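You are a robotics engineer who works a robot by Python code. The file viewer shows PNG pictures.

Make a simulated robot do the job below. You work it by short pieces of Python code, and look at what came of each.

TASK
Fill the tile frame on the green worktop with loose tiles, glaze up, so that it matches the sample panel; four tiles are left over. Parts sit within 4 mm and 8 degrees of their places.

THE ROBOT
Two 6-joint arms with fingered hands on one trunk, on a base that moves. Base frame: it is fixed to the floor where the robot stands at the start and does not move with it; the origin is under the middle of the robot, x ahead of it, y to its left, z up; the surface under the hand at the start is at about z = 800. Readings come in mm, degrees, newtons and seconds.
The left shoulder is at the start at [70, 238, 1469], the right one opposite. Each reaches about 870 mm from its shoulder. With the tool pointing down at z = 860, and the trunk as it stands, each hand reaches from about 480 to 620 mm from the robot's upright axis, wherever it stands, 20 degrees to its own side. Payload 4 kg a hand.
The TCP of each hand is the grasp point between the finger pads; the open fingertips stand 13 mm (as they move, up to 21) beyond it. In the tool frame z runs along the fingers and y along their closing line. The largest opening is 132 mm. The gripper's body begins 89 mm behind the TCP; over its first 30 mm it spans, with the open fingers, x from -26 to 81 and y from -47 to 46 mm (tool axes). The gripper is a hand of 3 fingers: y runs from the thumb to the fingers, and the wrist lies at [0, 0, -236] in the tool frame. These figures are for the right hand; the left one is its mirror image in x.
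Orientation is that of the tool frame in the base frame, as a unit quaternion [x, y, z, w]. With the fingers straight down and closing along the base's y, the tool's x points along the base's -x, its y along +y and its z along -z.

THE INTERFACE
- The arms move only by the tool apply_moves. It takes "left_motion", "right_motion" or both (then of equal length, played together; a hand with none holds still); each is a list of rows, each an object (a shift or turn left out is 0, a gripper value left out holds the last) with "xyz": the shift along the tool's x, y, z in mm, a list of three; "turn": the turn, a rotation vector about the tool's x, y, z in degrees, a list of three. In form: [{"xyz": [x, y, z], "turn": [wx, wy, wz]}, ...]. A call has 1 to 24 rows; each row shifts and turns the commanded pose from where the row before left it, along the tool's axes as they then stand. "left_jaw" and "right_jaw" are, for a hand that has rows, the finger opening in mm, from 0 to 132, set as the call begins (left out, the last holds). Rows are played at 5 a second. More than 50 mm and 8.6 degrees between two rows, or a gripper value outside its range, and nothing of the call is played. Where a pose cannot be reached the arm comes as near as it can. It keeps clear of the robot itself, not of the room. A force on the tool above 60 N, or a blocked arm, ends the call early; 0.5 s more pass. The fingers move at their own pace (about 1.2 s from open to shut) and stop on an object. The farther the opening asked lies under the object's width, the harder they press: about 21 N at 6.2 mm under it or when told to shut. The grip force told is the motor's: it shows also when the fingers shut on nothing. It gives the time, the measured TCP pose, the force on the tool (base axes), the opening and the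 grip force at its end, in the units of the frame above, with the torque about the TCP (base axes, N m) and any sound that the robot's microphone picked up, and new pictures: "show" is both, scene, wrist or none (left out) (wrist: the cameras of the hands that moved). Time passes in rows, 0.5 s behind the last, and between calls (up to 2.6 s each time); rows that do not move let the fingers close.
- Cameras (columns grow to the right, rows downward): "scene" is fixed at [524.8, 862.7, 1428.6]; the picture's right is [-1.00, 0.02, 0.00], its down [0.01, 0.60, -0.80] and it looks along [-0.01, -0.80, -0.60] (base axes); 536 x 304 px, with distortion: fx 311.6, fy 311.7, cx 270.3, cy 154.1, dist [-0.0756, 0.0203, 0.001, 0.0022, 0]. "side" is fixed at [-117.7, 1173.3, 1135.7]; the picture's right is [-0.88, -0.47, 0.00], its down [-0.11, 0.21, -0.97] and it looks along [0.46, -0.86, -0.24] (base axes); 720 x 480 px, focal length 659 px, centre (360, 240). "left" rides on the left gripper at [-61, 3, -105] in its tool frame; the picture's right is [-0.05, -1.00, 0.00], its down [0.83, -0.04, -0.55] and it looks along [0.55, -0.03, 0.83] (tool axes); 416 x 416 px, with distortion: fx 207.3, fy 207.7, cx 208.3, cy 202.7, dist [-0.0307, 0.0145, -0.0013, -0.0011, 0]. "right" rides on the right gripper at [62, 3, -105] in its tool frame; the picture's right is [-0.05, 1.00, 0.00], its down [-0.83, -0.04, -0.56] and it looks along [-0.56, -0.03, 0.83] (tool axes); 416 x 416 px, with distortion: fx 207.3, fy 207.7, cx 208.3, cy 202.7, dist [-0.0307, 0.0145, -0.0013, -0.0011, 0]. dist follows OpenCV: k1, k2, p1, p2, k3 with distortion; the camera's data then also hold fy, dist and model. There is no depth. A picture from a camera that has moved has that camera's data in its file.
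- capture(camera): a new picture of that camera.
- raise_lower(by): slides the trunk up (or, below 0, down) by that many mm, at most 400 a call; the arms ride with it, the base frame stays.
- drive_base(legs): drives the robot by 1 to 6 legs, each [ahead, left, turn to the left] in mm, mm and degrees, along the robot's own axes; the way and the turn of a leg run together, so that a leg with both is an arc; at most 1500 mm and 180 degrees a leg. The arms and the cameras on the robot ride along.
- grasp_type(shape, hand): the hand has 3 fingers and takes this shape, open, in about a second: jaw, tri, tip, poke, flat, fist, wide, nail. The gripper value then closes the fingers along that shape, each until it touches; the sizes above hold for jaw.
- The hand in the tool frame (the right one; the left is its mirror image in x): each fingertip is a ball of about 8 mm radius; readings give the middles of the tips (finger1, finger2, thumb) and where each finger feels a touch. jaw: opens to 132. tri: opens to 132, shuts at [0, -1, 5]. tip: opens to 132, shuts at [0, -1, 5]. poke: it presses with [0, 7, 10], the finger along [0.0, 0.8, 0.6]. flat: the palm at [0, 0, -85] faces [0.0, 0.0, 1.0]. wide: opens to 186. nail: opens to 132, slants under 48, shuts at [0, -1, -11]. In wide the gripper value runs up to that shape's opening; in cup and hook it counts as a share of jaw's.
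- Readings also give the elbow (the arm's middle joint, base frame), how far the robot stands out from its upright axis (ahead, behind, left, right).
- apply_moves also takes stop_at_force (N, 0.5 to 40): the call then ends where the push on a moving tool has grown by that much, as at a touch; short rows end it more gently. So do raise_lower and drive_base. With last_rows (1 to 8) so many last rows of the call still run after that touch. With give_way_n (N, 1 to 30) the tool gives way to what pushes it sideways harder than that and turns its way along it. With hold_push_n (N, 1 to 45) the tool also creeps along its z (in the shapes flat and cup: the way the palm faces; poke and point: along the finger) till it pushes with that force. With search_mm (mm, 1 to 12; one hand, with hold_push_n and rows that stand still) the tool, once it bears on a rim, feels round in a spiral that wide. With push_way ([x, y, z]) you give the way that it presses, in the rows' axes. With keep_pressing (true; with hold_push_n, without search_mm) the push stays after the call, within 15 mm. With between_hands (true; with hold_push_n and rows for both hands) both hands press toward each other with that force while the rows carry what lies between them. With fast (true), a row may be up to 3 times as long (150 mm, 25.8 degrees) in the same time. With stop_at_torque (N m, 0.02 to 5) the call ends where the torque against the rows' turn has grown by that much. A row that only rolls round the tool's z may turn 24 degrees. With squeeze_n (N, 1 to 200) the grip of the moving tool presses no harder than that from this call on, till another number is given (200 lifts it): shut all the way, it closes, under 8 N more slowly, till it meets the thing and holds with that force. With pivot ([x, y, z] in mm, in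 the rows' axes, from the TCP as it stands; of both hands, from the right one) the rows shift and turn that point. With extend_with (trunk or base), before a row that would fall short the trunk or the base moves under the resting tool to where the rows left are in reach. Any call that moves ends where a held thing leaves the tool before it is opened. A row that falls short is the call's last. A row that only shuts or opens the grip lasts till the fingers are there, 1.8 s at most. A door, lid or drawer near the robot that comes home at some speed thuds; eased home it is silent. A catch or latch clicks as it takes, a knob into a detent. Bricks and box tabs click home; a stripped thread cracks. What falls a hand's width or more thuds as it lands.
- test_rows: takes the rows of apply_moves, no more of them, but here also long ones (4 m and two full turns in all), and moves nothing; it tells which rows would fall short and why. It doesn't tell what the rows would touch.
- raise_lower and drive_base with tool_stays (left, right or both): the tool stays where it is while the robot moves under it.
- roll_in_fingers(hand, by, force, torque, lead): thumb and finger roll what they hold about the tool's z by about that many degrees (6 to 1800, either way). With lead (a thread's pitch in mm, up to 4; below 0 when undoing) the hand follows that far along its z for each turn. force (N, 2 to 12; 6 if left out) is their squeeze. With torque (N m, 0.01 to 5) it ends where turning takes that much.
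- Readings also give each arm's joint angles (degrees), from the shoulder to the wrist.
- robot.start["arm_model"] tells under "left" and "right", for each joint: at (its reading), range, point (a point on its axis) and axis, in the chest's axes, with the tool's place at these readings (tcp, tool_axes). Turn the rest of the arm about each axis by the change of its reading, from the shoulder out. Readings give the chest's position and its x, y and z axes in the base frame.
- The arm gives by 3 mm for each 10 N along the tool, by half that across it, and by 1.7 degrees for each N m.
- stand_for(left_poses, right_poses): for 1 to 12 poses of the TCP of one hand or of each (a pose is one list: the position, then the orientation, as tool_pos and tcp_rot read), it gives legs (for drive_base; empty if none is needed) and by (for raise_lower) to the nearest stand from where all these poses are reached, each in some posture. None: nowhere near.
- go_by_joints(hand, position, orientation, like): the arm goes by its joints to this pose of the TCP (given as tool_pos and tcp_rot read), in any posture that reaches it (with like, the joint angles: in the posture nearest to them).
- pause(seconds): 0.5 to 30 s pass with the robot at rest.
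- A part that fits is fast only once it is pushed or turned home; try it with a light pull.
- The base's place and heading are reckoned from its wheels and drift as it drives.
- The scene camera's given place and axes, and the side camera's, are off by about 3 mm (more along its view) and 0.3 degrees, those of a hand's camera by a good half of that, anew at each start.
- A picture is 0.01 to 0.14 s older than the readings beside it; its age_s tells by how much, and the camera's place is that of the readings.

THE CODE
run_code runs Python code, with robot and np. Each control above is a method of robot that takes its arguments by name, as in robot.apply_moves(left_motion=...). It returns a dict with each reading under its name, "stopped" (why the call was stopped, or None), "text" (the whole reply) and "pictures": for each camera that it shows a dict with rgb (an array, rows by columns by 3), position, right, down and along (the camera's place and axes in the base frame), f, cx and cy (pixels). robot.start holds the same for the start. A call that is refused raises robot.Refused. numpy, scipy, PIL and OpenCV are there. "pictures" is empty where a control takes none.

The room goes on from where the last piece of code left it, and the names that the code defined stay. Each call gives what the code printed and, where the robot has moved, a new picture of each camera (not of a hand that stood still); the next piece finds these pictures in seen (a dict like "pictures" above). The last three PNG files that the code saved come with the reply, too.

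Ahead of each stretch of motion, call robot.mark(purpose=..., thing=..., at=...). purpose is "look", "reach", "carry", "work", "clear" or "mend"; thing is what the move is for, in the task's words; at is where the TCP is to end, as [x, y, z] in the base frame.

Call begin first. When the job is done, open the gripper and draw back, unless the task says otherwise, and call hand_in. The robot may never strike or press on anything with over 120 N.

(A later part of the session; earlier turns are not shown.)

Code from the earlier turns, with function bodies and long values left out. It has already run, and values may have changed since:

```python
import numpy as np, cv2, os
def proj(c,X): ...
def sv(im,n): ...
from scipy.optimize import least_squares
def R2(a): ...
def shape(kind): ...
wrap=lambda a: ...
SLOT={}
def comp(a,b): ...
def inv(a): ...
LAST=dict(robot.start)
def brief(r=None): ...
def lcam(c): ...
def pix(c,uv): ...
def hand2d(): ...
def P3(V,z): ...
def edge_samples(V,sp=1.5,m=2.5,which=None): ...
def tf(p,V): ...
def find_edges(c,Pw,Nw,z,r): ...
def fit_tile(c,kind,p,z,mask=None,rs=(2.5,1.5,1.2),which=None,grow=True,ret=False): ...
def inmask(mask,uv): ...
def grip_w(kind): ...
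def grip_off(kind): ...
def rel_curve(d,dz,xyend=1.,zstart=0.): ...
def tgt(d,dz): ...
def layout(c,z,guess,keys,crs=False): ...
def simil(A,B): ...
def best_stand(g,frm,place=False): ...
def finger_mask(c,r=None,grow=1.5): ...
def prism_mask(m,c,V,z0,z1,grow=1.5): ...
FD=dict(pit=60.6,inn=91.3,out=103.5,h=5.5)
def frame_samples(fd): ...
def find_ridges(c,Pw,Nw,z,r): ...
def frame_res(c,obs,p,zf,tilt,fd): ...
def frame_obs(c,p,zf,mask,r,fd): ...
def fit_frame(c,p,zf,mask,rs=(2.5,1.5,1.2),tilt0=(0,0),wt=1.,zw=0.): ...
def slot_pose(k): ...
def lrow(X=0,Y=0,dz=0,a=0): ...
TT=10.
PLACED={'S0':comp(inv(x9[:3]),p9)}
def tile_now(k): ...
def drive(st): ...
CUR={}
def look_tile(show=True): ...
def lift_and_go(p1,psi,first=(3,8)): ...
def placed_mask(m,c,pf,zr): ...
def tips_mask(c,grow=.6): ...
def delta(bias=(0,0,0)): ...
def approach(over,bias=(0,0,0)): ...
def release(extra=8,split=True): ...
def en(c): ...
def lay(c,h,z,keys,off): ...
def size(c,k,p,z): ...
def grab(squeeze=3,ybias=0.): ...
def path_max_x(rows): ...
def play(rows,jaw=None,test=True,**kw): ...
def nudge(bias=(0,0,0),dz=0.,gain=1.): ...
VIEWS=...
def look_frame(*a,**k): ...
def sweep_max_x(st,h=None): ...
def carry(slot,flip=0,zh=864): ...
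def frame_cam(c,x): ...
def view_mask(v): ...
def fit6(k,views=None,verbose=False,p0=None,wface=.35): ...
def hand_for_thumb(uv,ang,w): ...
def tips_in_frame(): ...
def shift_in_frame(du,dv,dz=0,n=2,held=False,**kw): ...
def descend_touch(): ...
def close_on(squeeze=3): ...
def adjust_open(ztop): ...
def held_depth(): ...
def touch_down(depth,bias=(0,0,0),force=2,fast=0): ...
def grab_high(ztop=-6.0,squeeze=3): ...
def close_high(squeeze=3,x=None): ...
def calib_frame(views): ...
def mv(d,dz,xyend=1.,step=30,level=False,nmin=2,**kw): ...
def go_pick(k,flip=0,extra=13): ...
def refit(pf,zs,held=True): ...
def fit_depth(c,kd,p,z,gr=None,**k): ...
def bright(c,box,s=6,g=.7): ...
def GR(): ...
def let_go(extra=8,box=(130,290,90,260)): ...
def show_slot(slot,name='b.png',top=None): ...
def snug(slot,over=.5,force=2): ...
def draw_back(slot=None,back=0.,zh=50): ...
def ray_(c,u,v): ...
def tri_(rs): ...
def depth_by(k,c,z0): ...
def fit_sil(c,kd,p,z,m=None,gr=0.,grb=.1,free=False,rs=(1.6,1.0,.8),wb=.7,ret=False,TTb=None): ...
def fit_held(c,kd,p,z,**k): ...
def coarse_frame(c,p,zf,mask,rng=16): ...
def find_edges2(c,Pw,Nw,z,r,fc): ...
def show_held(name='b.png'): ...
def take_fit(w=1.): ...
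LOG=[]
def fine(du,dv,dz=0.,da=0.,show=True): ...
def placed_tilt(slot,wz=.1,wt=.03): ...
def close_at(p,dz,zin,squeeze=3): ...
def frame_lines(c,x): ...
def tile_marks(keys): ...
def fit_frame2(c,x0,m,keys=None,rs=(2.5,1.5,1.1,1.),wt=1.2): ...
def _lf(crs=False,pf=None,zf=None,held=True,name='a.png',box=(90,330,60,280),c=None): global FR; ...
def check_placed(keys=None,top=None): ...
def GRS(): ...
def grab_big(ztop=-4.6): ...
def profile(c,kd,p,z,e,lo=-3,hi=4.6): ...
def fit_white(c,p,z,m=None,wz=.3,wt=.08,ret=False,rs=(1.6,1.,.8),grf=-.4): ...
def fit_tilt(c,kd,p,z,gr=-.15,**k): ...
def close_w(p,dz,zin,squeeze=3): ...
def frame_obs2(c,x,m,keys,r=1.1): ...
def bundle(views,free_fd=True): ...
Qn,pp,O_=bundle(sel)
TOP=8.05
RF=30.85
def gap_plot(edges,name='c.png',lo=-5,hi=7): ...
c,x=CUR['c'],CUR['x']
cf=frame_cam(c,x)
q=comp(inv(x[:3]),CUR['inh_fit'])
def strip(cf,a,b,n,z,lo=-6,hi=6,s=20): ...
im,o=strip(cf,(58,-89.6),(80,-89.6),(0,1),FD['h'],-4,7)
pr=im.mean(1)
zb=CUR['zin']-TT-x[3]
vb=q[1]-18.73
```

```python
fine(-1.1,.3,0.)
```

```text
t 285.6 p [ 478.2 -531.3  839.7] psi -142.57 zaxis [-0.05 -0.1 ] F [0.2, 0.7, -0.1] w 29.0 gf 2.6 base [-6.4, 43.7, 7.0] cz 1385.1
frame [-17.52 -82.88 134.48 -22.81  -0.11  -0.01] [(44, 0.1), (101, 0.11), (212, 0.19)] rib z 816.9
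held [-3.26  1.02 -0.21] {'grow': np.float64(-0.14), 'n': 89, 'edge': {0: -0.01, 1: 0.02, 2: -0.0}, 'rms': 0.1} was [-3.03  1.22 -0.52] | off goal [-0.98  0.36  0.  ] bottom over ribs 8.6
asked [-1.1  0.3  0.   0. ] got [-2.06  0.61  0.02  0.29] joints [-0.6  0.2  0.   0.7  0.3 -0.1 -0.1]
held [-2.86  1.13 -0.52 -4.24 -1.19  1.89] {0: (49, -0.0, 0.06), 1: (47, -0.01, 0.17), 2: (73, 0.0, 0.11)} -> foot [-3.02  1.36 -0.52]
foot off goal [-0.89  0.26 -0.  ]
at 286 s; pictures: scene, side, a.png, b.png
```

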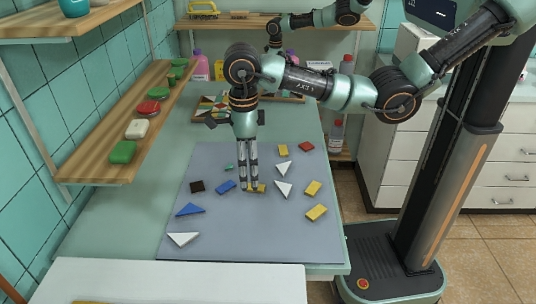

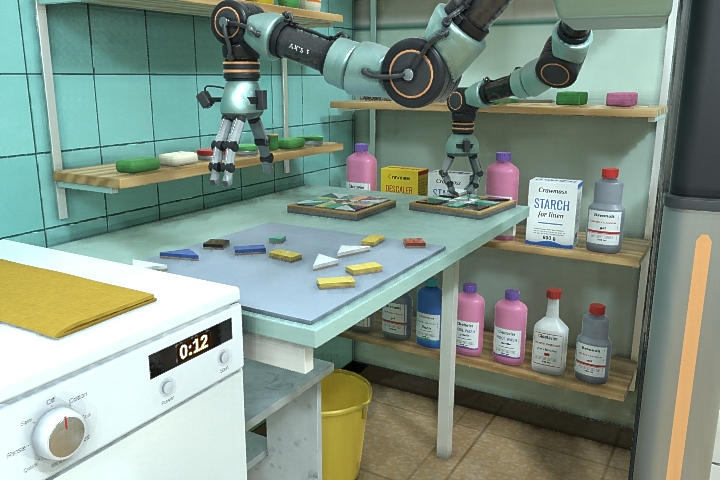

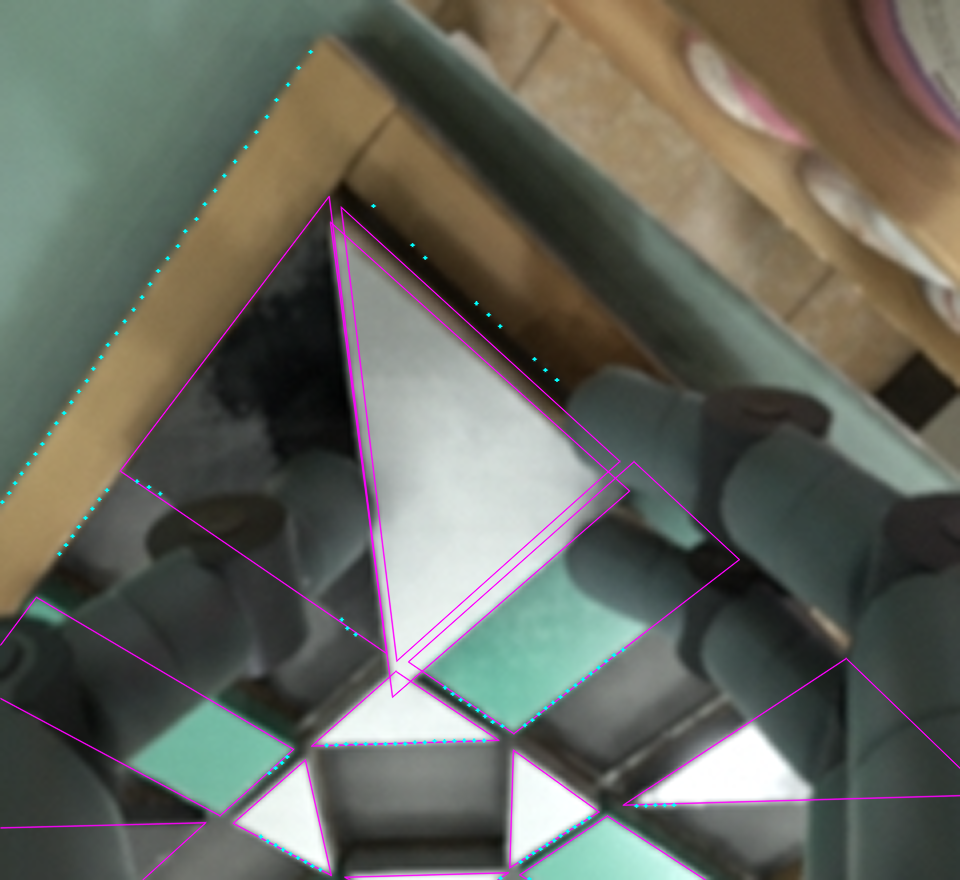

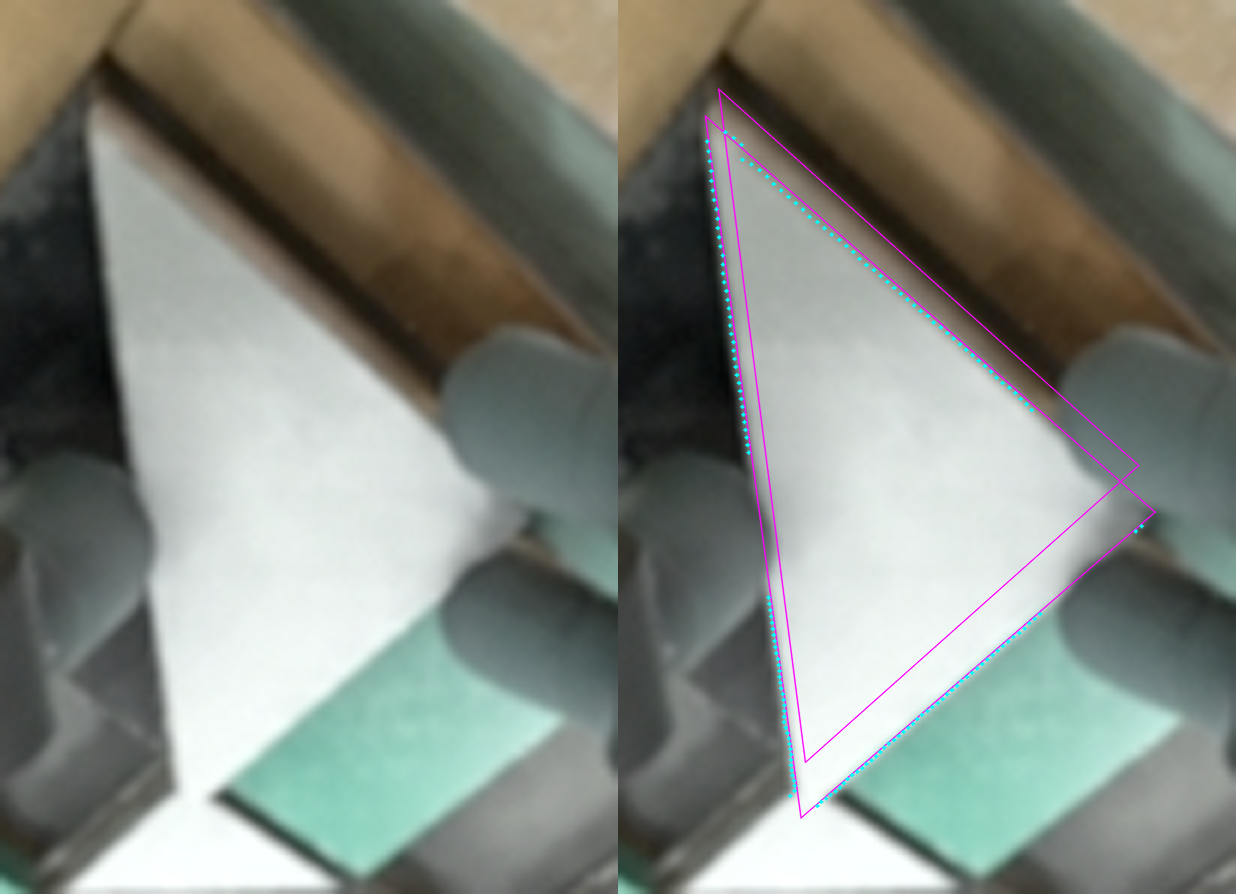

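```python
def fine(du,dv,dz=0.,da=0.,show=True,still=1):
    x=CUR['x']; v=R2(x[2])@np.array([du,dv]); d=(v[0],v[1],da); h0=inv(x[:3]); j0=np.array(LAST['right_joint angles'])
    play([lrow(v[0],v[1],dz,da)]+[lrow()]*still,test=False); brief()
    look_frame(pf=comp(inv(d),x[:3]),zf=x[3]-dz); h1=inv(CUR['x'][:3])
    got=np.r_[h1[:2]-h0[:2],x[3]-CUR['x'][3],wrap(h1[2]-h0[2])]; print('asked',np.round([du,dv,dz,da],2),'got',got.round(2),'joints',(np.array(LAST['right_joint angles'])-j0).round(1)); LOG.append(([du,dv,dz,da],got))
    if show: show_held()
fine(.65,-.15,-.1)
```

```text
t 286.2 p [ 478.8 -532.6  840.6] psi -142.62 zaxis [-0.1   0.05] F [-0.1, -0.3, 0.0] w 29.0 gf 3.5 base [-6.4, 43.7, 7.0] cz 1385.1
frame [-17.34 -83.96 134.56 -24.3   -0.03   0.01] [(35, 0.2), (97, 0.1), (215, 0.2)] rib z 816.3
held [-3.26  0.93 -0.29] {'grow': np.float64(-0.09), 'n': 88, 'edge': {0: -0.01, 1: -0.01, 2: -0.01}, 'rms': 0.09} was [-3.03  1.22 -0.52] | off goal [-0.17 -0.34 -0.08] bottom over ribs 10.1
asked [ 0.65 -0.15 -0.1   0.  ] got [ 0.81 -0.7   1.49 -0.08] joints [ 0.2  0.1  0.  -0.1  0.1 -0.2  0.1]
held [-2.87  1.15 -0.55 -4.07 -1.03  1.78] {0: (49, -0.0, 0.13), 1: (47, -0.0, 0.19), 2: (73, -0.0, 0.14)} -> foot [-3.    1.36 -0.55]
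foot off goal [-0.1  -0.46 -0.11]
at 286 s; pictures: scene, side, a.png, b.png
```

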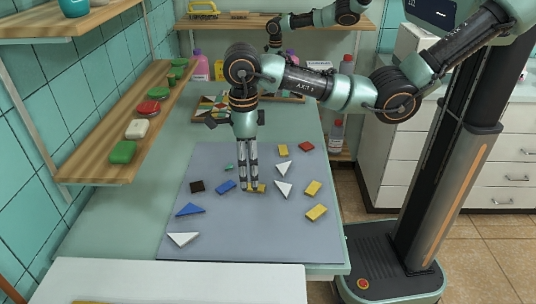

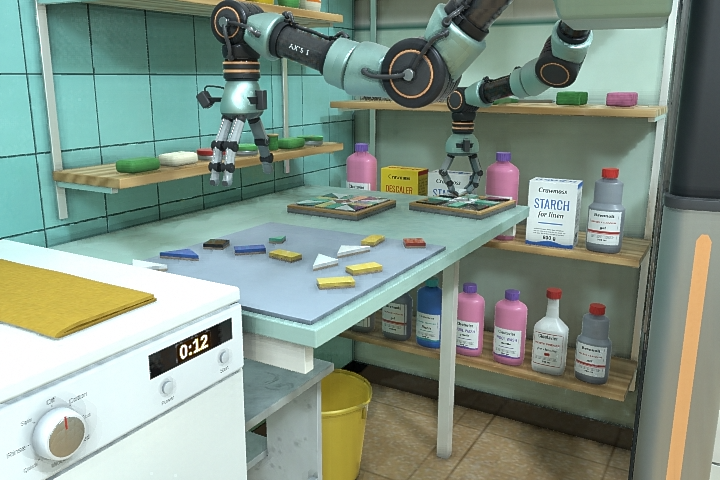

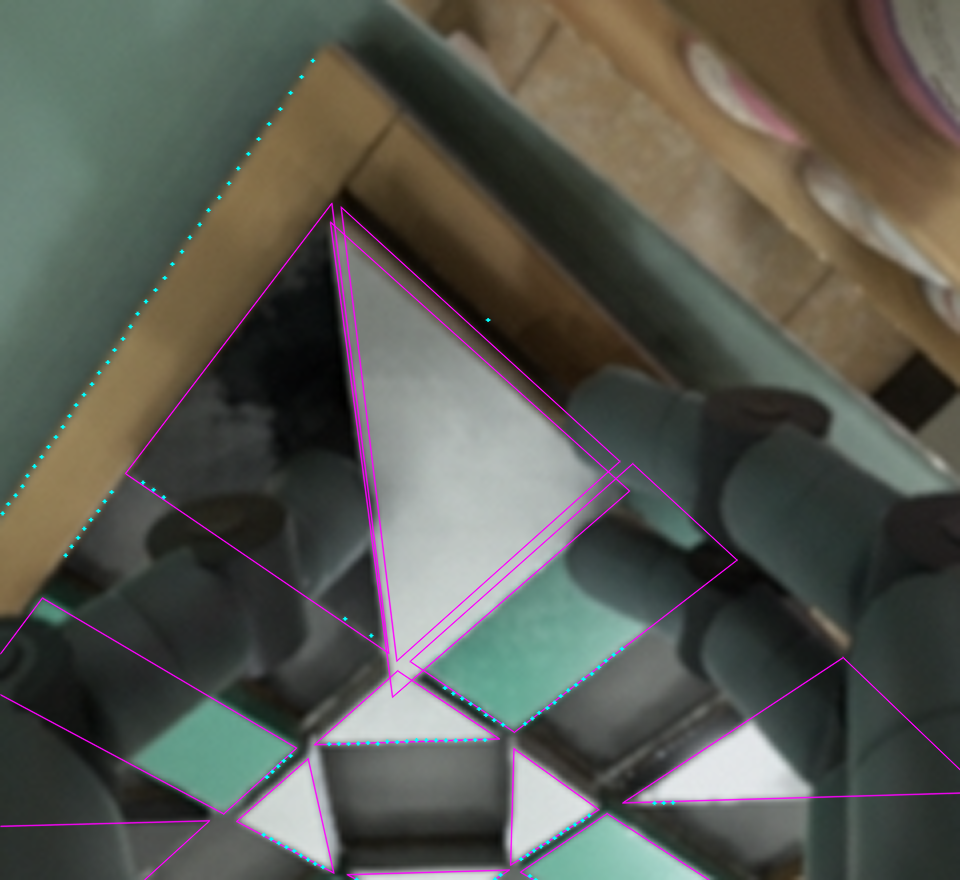

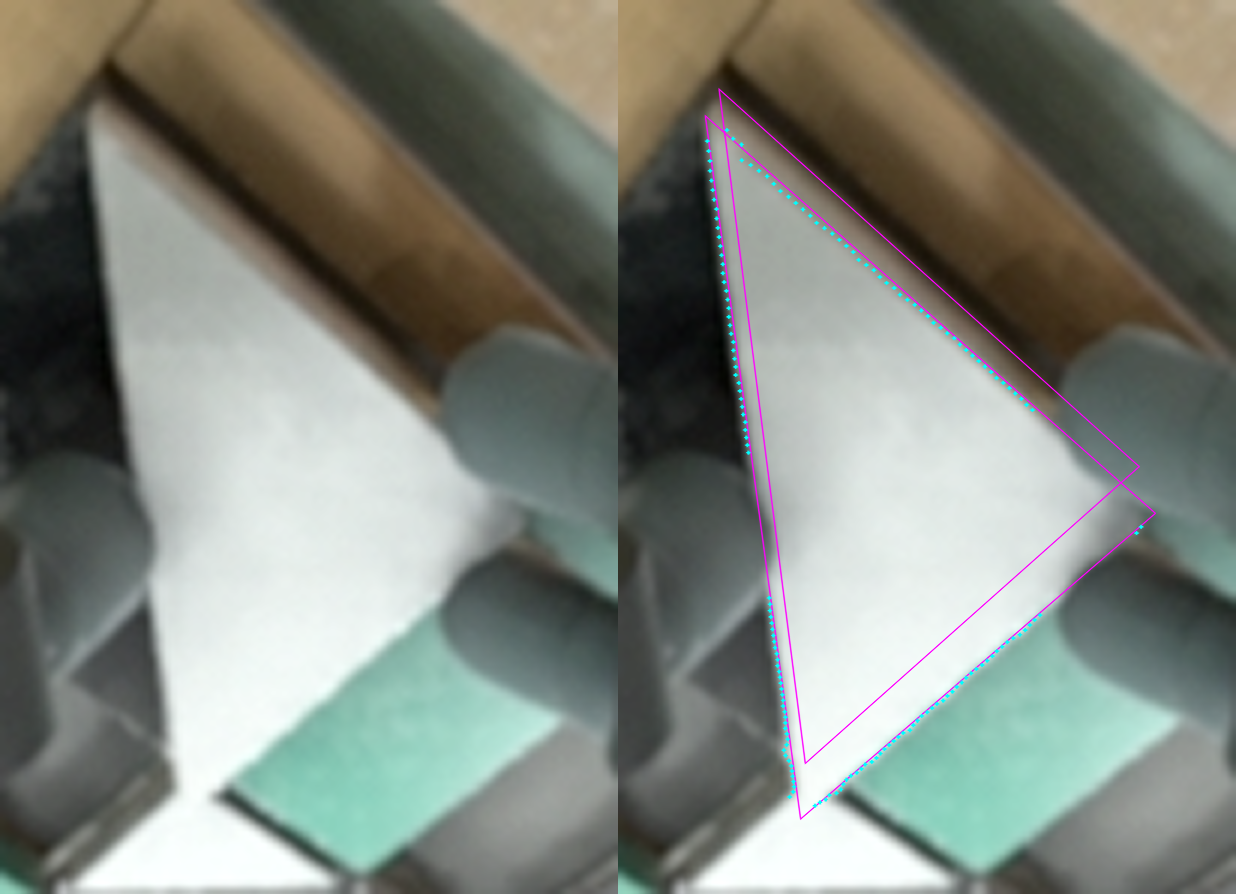

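```python
take_fit(); let_go(8)
```

```text
t 287.2 p [ 478.9 -532.2  839.6] psi -142.62 zaxis [-0.1   0.05] F [0.3, 0.9, -0.5] w 36.3 gf 0.0 base [-6.4, 43.7, 7.0] cz 1385.1
[[12.6, 26.6, 5.2], [-13.1, 26.2, 5.5], [-0.4, -26.5, 4.4]] None
frame [-17.92 -83.26 134.54 -23.58   0.01   0.05] [(35, 0.1), (103, 0.11), (226, 0.2)] rib z 816.0
before [  50.73  -70.08 -135.11]
W3 [  50.19  -70.32 -135.32] off [-0.64 -0.7  -0.32] {'grow': np.float64(0.06), 'n': 115, 'edge': {0: 0.0, 1: 0.01, 2: 0.01}, 'rms': 0.02}
[array([ 37.1, -99. ,  18.4]), array([ 19.1, -80.7,  18.1]), array([ 65.1, -52. ,  19.2])]
at 287 s; pictures: scene, right, side, a.png, b.png
```

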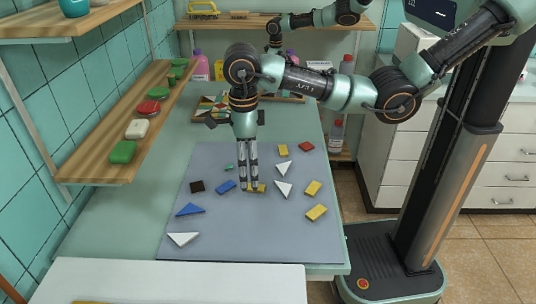

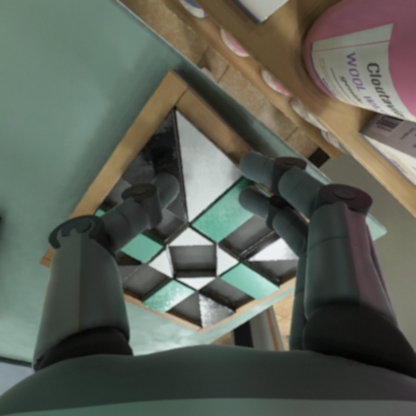

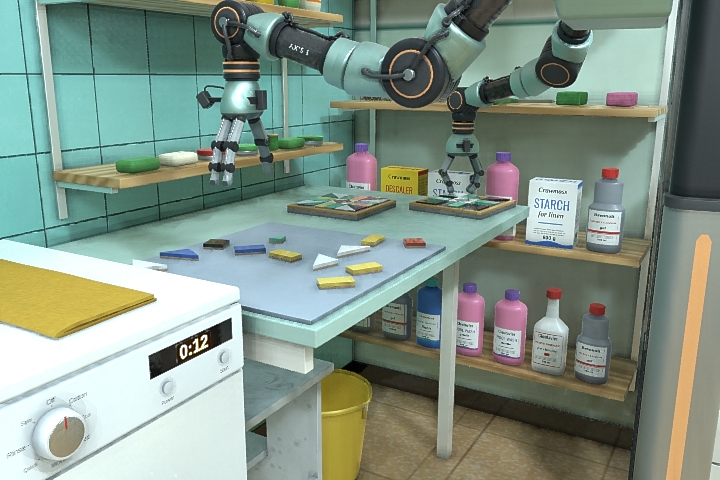

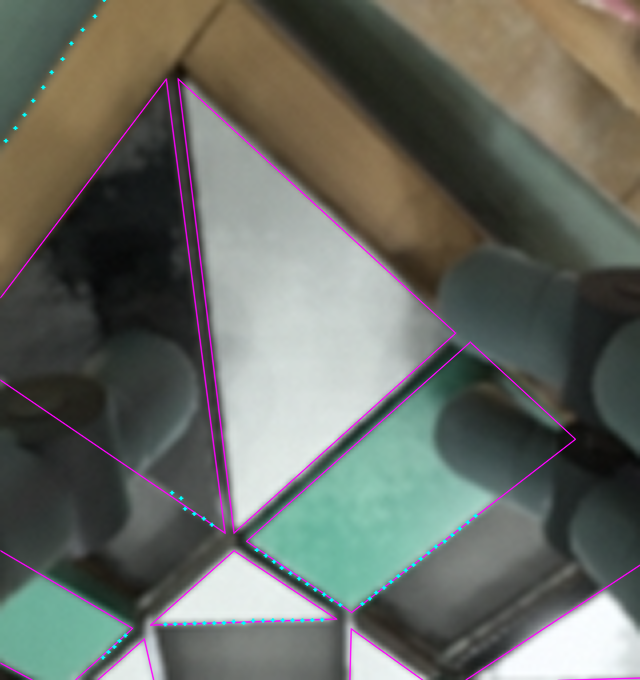

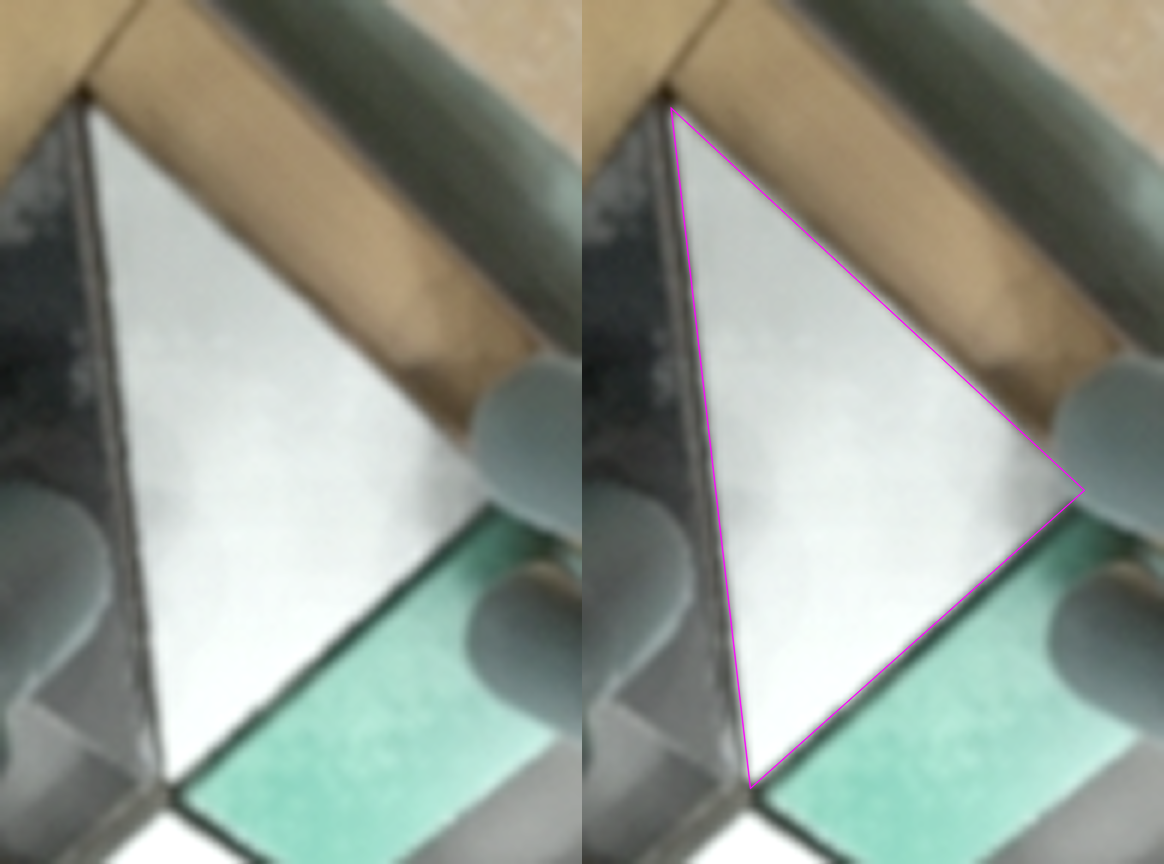

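```python
draw_back(); fit6('W3',verbose=True)
cf=frame_cam(CUR['c'],CUR['x']); print(fit_white(cf,PLACED['W3'],TOP-.3,m=finger_mask(CUR['c']),wz=.03,wt=.02))
```

```text
t 289.1 p [ 471.9 -521.1  868.3] psi -142.62 zaxis [-0.1   0.05] F [-0.1, -0.3, -0.5] w 36.2 gf 0.1 base [-6.4, 43.7, 7.0] cz 1385.1
frame [-17.03 -73.13 134.55 -51.73   0.06  -0.05] [(27, 0.1), (140, 0.11), (254, 0.2)] rib z 816.6
W3 [  50.29  -70.46 -135.3 ] off [-0.54 -0.84 -0.3 ] {'grow': np.float64(0.13), 'n': 120, 'edge': {0: -0.0, 1: -0.0, 2: 0.01}, 'rms': 0.09}
W3 pose [  50.33  -70.49 -135.31] dz -0.0 tilt [-0.1 -0.1] grow 0.06 corners [(32, -33, -0.0), (31, -89, 0.1), (88, -89, -0.0)] views 2
W3 pose [  50.33  -70.49 -135.31] dz -0.0 tilt [-0.1 -0.1] grow 0.06 corners [(32, -33, -0.0), (31, -89, 0.1), (88, -89, -0.0)] views 2
   0 [  88. -116.  130.] {0: 0.0, 1: -0.11, 2: 0.0}
   1 [  82. -109.  158.] {0: 0.0, 1: 0.11, 2: 0.0}
(array([  50.56,  -71.17, -135.48,    9.13,    2.42,    0.4 ]), {0: (66, -0.01, 0.09), 1: (66, -0.0, 0.06), 2: (95, -0.0, 0.09)})
at 289 s; pictures: scene, right, side, a.png, b.png
```

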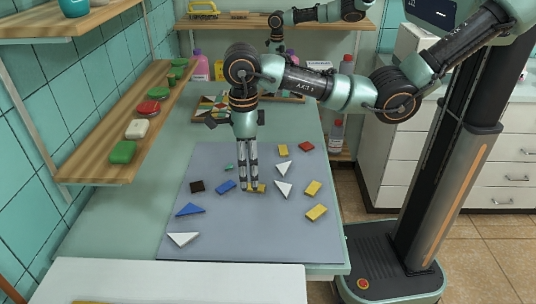

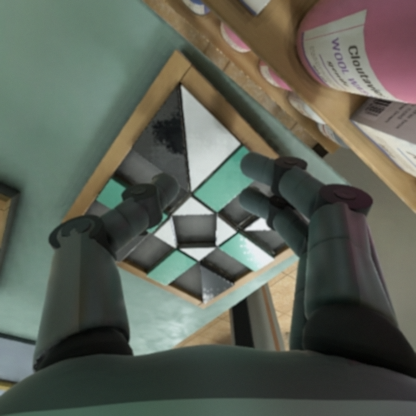

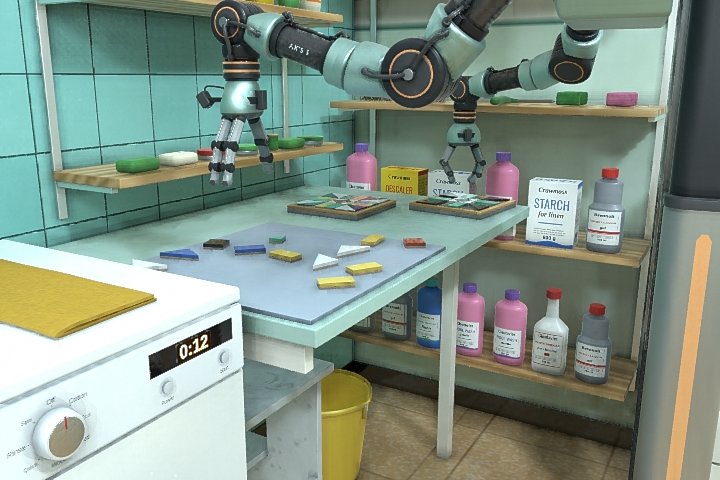

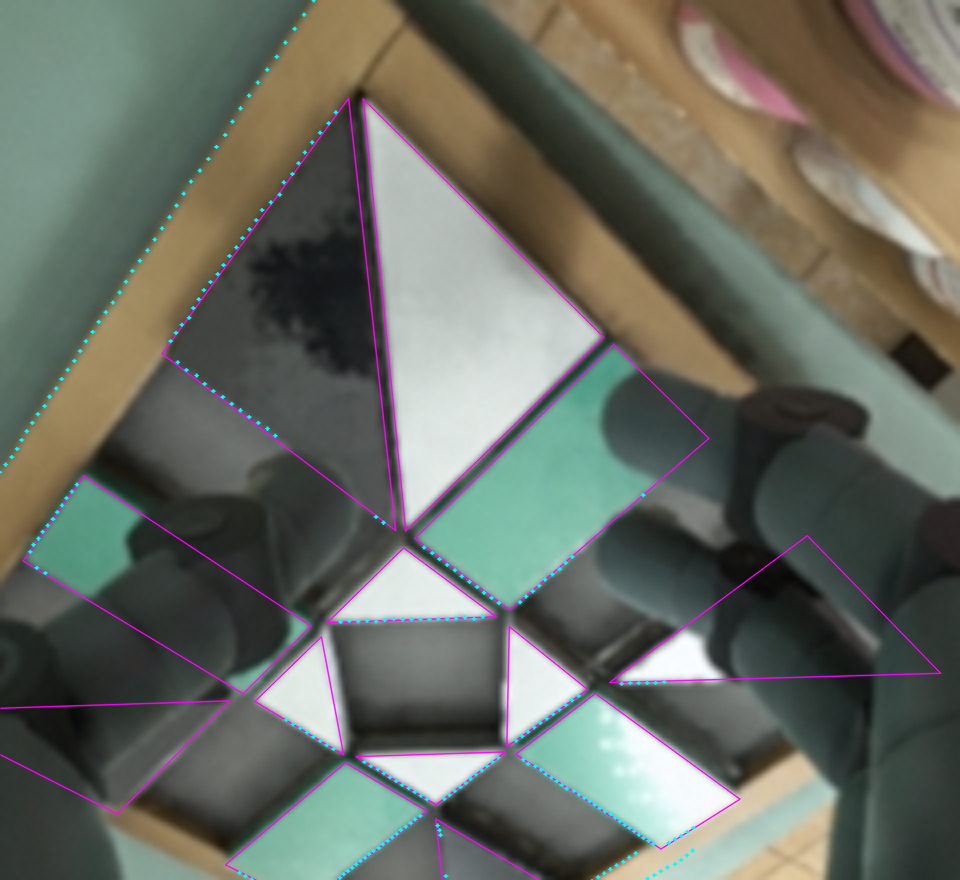

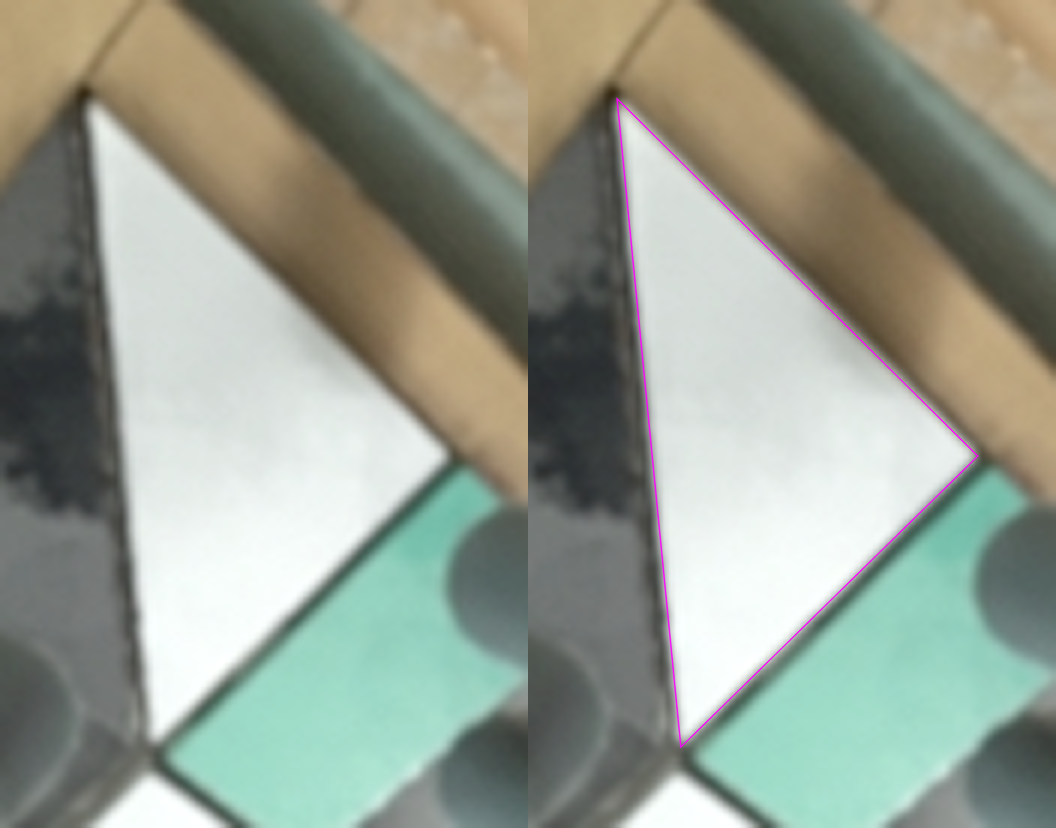

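```python
PLACED['W3']=np.array([50.3,-70.45,-135.3]); go_pick('y4',0)
```

```text
stand [ -1.6 160.   52. ] grip [387.5 289.  -49.1]
t 295.5 p [378.7 280.1 858.3] psi -49.04 zaxis [-0.11 -0.04] F [0.2, -0.4, 0.5] w 39.9 gf 0.0 base [-6.5, 162.6, 49.9] cz 1385.0
hover miss [ 0.3 -1.  -4.7]
tile [-4.21 12.21  0.2 ] expected [-0.9 12.5 -0.1] {'grow': np.float64(0.29), 'n': 102, 'edge': {0: 0.09, 1: -0.0, 2: 0.11, 3: -0.0}, 'rms': 0.1}
at 296 s; pictures: scene, right, left, side, a.png
```

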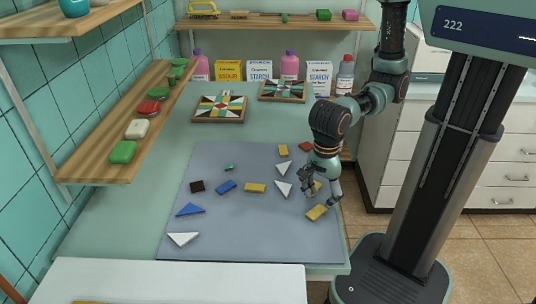

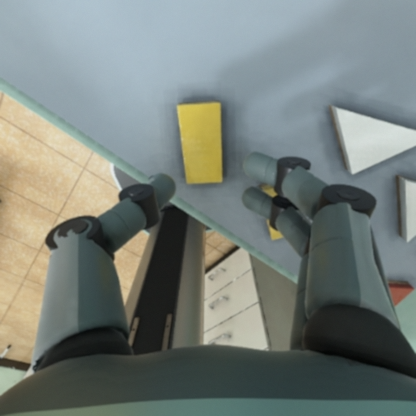

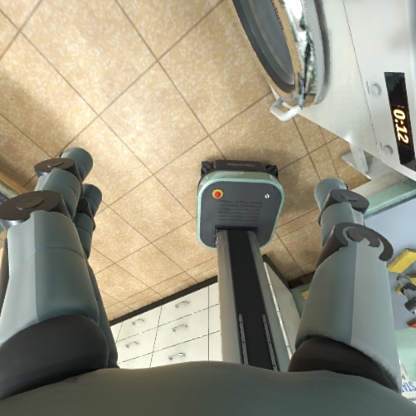

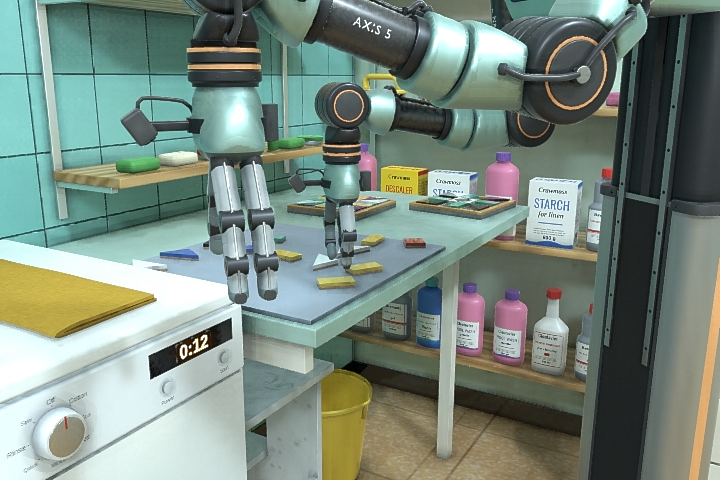

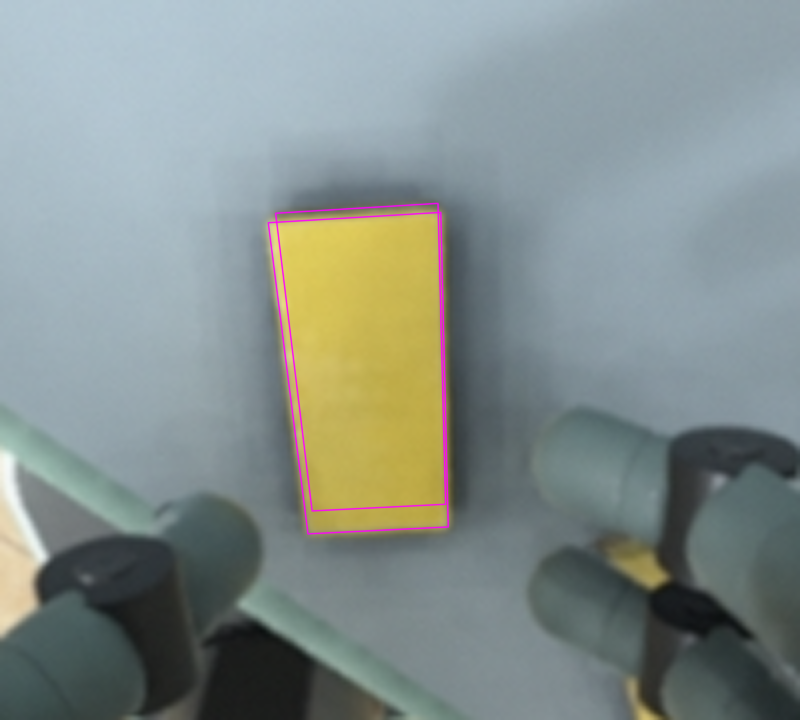

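```python
grab_high(-4.7)
```

```text
hover depth -37.5 -39.0
t 297.1 p [385.4 292.5 827.5] psi -49.04 zaxis [-0.15  0.07] F [0.0, 0.1, -0.5] w 39.9 gf 0.0 base [-6.5, 162.5, 49.9] cz 1385.0
open [ 0.05 -0.42  0.18 -7.61] {0: (24, 0.01), 1: (53, 0.0), 2: (24, 0.1), 3: (53, 0.0)}
at 297 s; pictures: scene, right, side, c.png
```

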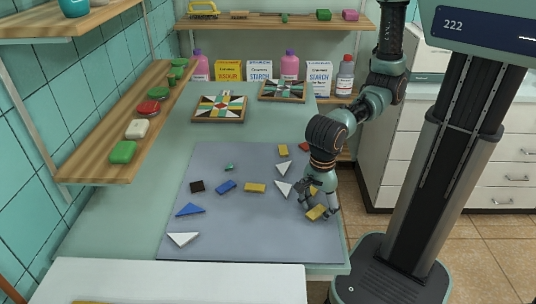

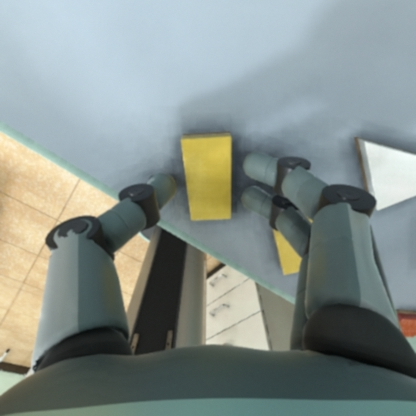

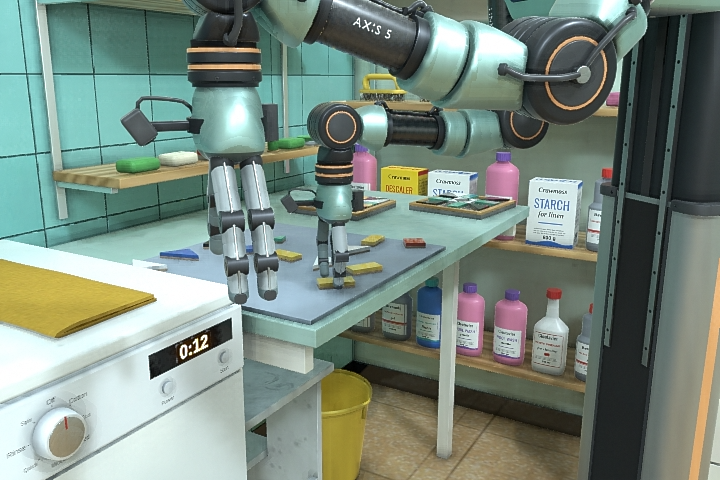

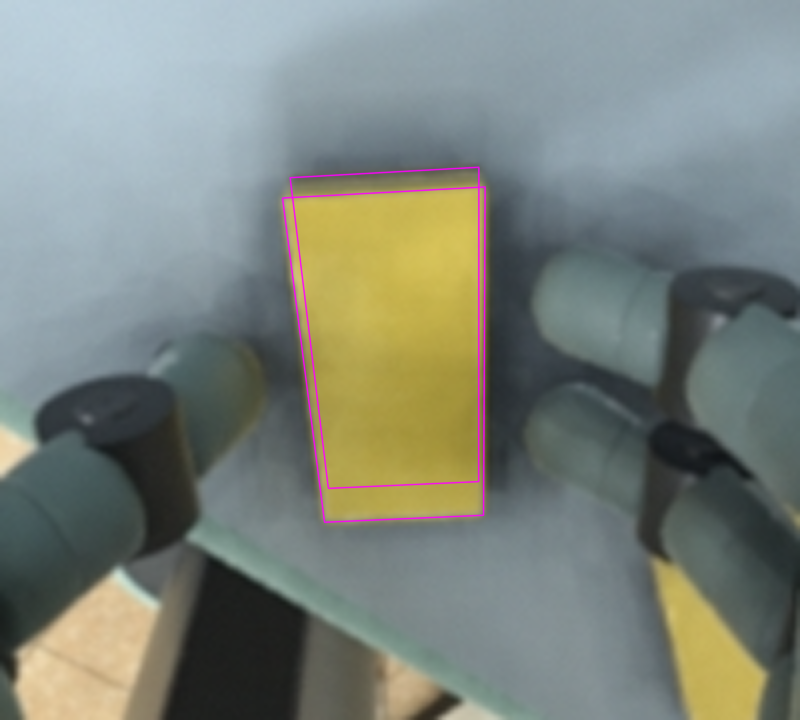

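```python
CUR['ztop']=-4.3; close_high()
assert -5.4<CUR['zin']<-2.5
carry('Y2',0)
```

```text
t 298.3 p [385.1 294.5 824.6] psi -48.78 zaxis [-0.11 -0.04] F [-0.6, -0.3, 0.1] w 23.8 gf 2.8 base [-6.5, 162.5, 49.9] cz 1385.0
[[11.7, 20.7, 5.7], [-12.5, 19.7, 6.3], [-0.2, -22.6, 4.2]] [[12.5, 13.0, 5.8], [-12.0, 12.1, 6.3], [0.3, -15.1, 5.3]] [-0.05, -0.02, 0.39]
shut [-0.73  0.   -0.15 -4.89] {0: (24, 0.0), 1: (27, -0.0), 2: (24, 0.01), 3: (39, 0.01)}
stand [-4.6  0.   4. ] goal [ 383.3 -430.9  -97.9] arm first True
t 301.3 p [567.2 131.8 864.2] psi -52.08 zaxis [-0.07  0.22] F [0.2, 1.2, -0.4] w 23.7 gf 3.0 base [-6.5, 162.6, 49.9] cz 1384.2
[[11.9, 13.1, 5.6], [-11.8, 12.9, 5.0], [0.2, -14.6, 7.1]]
t 304.5 p [ 375.7 -427.4  863.5] psi -97.22 zaxis [ 0. -0.] F [-0.3, -0.6, -1.1] w 23.7 gf 2.9 base [-4.9, -2.2, 4.9] cz 1385.4
coarse shift [ 1. -1.  0.]
frame [ 17.98  66.69  88.98 -47.51  -0.11  -0.13] [(44, 0.1), (90, 0.1), (170, 0.1)] rib z 816.0
held [-0.52  0.61  0.29] {'grow': np.float64(-0.12), 'n': 64, 'edge': {0: 0.01, 1: -0.04, 2: 0.01, 3: -0.01}, 'rms': 0.16} was [-0.73  0.   -0.15] | off goal [-6.79  3.32  0.88] bottom over ribs 32.6
held fit [-0.4   0.32  0.26] {0: (23, -0.03, 0.49), 1: (23, -0.37, 0.15), 2: (31, 0.13, 0.23), 3: (51, -0.13, 0.29)}
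at 304 s; pictures: scene, right, left, side, a.png, b.png
```

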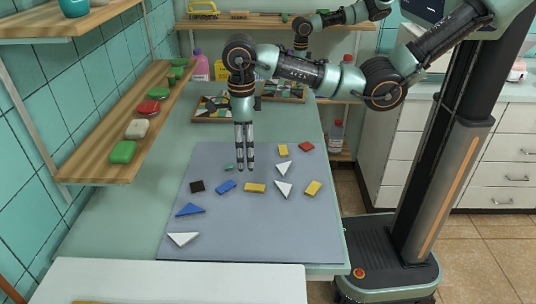

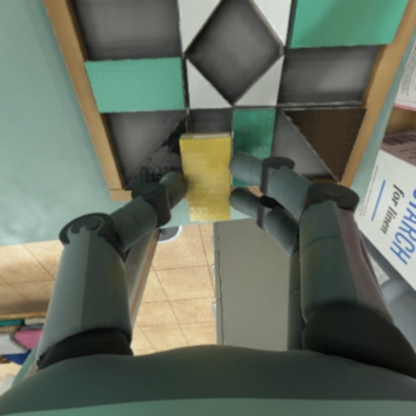

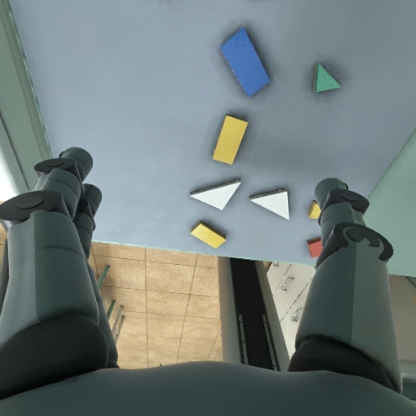

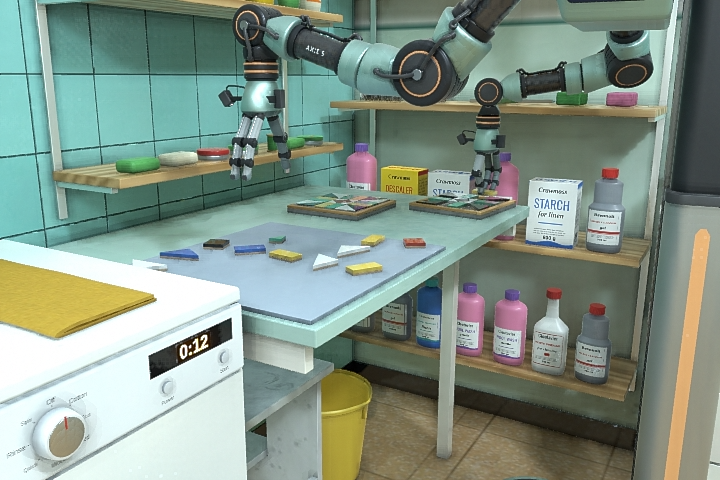

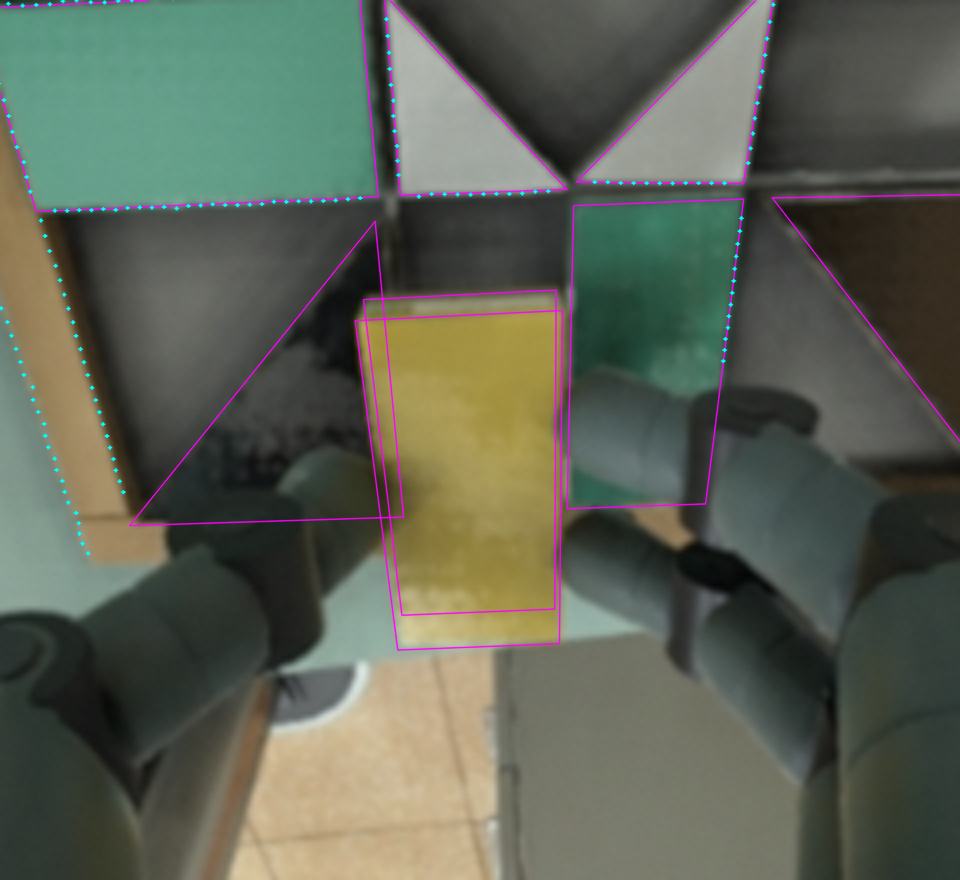

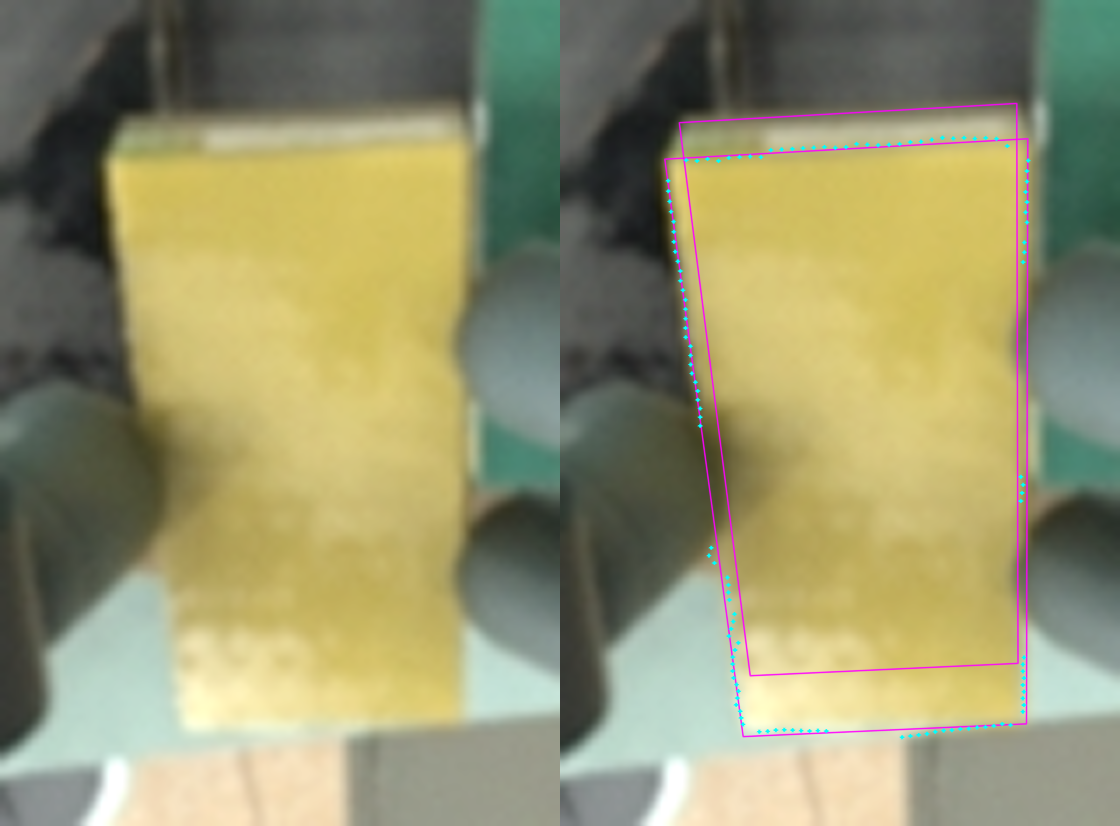

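```python
def fit_top(c,kd,p,z,m=None,wz=.1,wt=.05,ret=False,rs=(1.6,1.,.8),gr=.12,grf=0.,wf=.6,idx=None):
    P,N,I=edge_samples(shape(kd),.8,2.); x=np.r_[p[:3],z,0,0].astype(float); cp=c['position']; m=tips_mask(c) if m is None else m
    for r in rs:
        Nw=N@R2(x[2]).T; Pw=tf(x[:3],P); fc=((cp[:2]-Pw)*Nw).sum(1)>8; g=np.where(fc,grf,gr); Pw=Pw+g[:,None]*Nw
        t=np.tan(np.radians(x[4:6])); zz=x[3]+(Pw-x[:2])@t
        d,gq,ok,col=find_edges(c,Pw,Nw,zz,r); ok&=~inmask(m,proj(c,np.c_[Pw,zz]))&(gq>8)
        rr=(np.c_[Pw+d[:,None]*Nw,zz]-cp)[ok]; w=(np.sqrt(np.minimum(gq,30)/30)*np.where(fc,wf,1))[ok]
        def f(y):
            t=np.tan(np.radians(y[4:6])); n=np.r_[-t,1]; s=((np.r_[y[:2],y[3]]-cp)@n)/(rr@n); Q=(cp+rr*s[:,None])[:,:2]
            return w*(((Q-tf(y[:3],P[ok]))*(N[ok]@R2(y[2]).T)).sum(1)-g[ok])
        def ff(y): e=f(y); return np.r_[np.sign(e)*.2*np.sqrt(np.log1p((e/.2)**2)),wz*(y[3]-z),wt*y[4:6]]
        x=least_squares(ff,x).x
    e=f(x)/w; info={int(i):(int((I[ok]==i).sum()),round(float(np.median(e[I[ok]==i])),2),round(float(np.std(e[I[ok]==i])),2)) for i in np.unique(I[ok])}
    return (x.round(2),info,proj(c,cp+rr)) if ret else (x.round(2),info)
for nm in ('c_shut','c_air','c'): print(nm,*fit_top(CUR[nm],'rect',CUR['inh'],CUR['zin']))
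sv(np.hstack([bright(CUR[nm],(160,260,115,235),5,.9) for nm in ('c_shut','c_air','c')]),'b.png')
```

```text
c_shut [-0.75  0.01 -0.12 -5.05  0.26 -0.29] {0: (30, 0.0, 0.11), 1: (32, -0.0, 0.09), 2: (30, 0.01, 0.15), 3: (48, 0.0, 0.1)}
c_air [-0.56 -0.68  0.36 -7.    1.54 -1.32] {0: (30, 0.01, 0.14), 1: (31, -0.01, 0.15), 2: (30, -0.0, 0.11), 3: (50, -0.09, 0.25)}
c [-0.61  0.02  0.32 -6.04  2.55 -0.87] {0: (19, 0.07, 0.28), 1: (32, -0.11, 0.21), 2: (30, -0.0, 0.3), 3: (48, -0.01, 0.29)}
at 304 s; pictures: b.png
```

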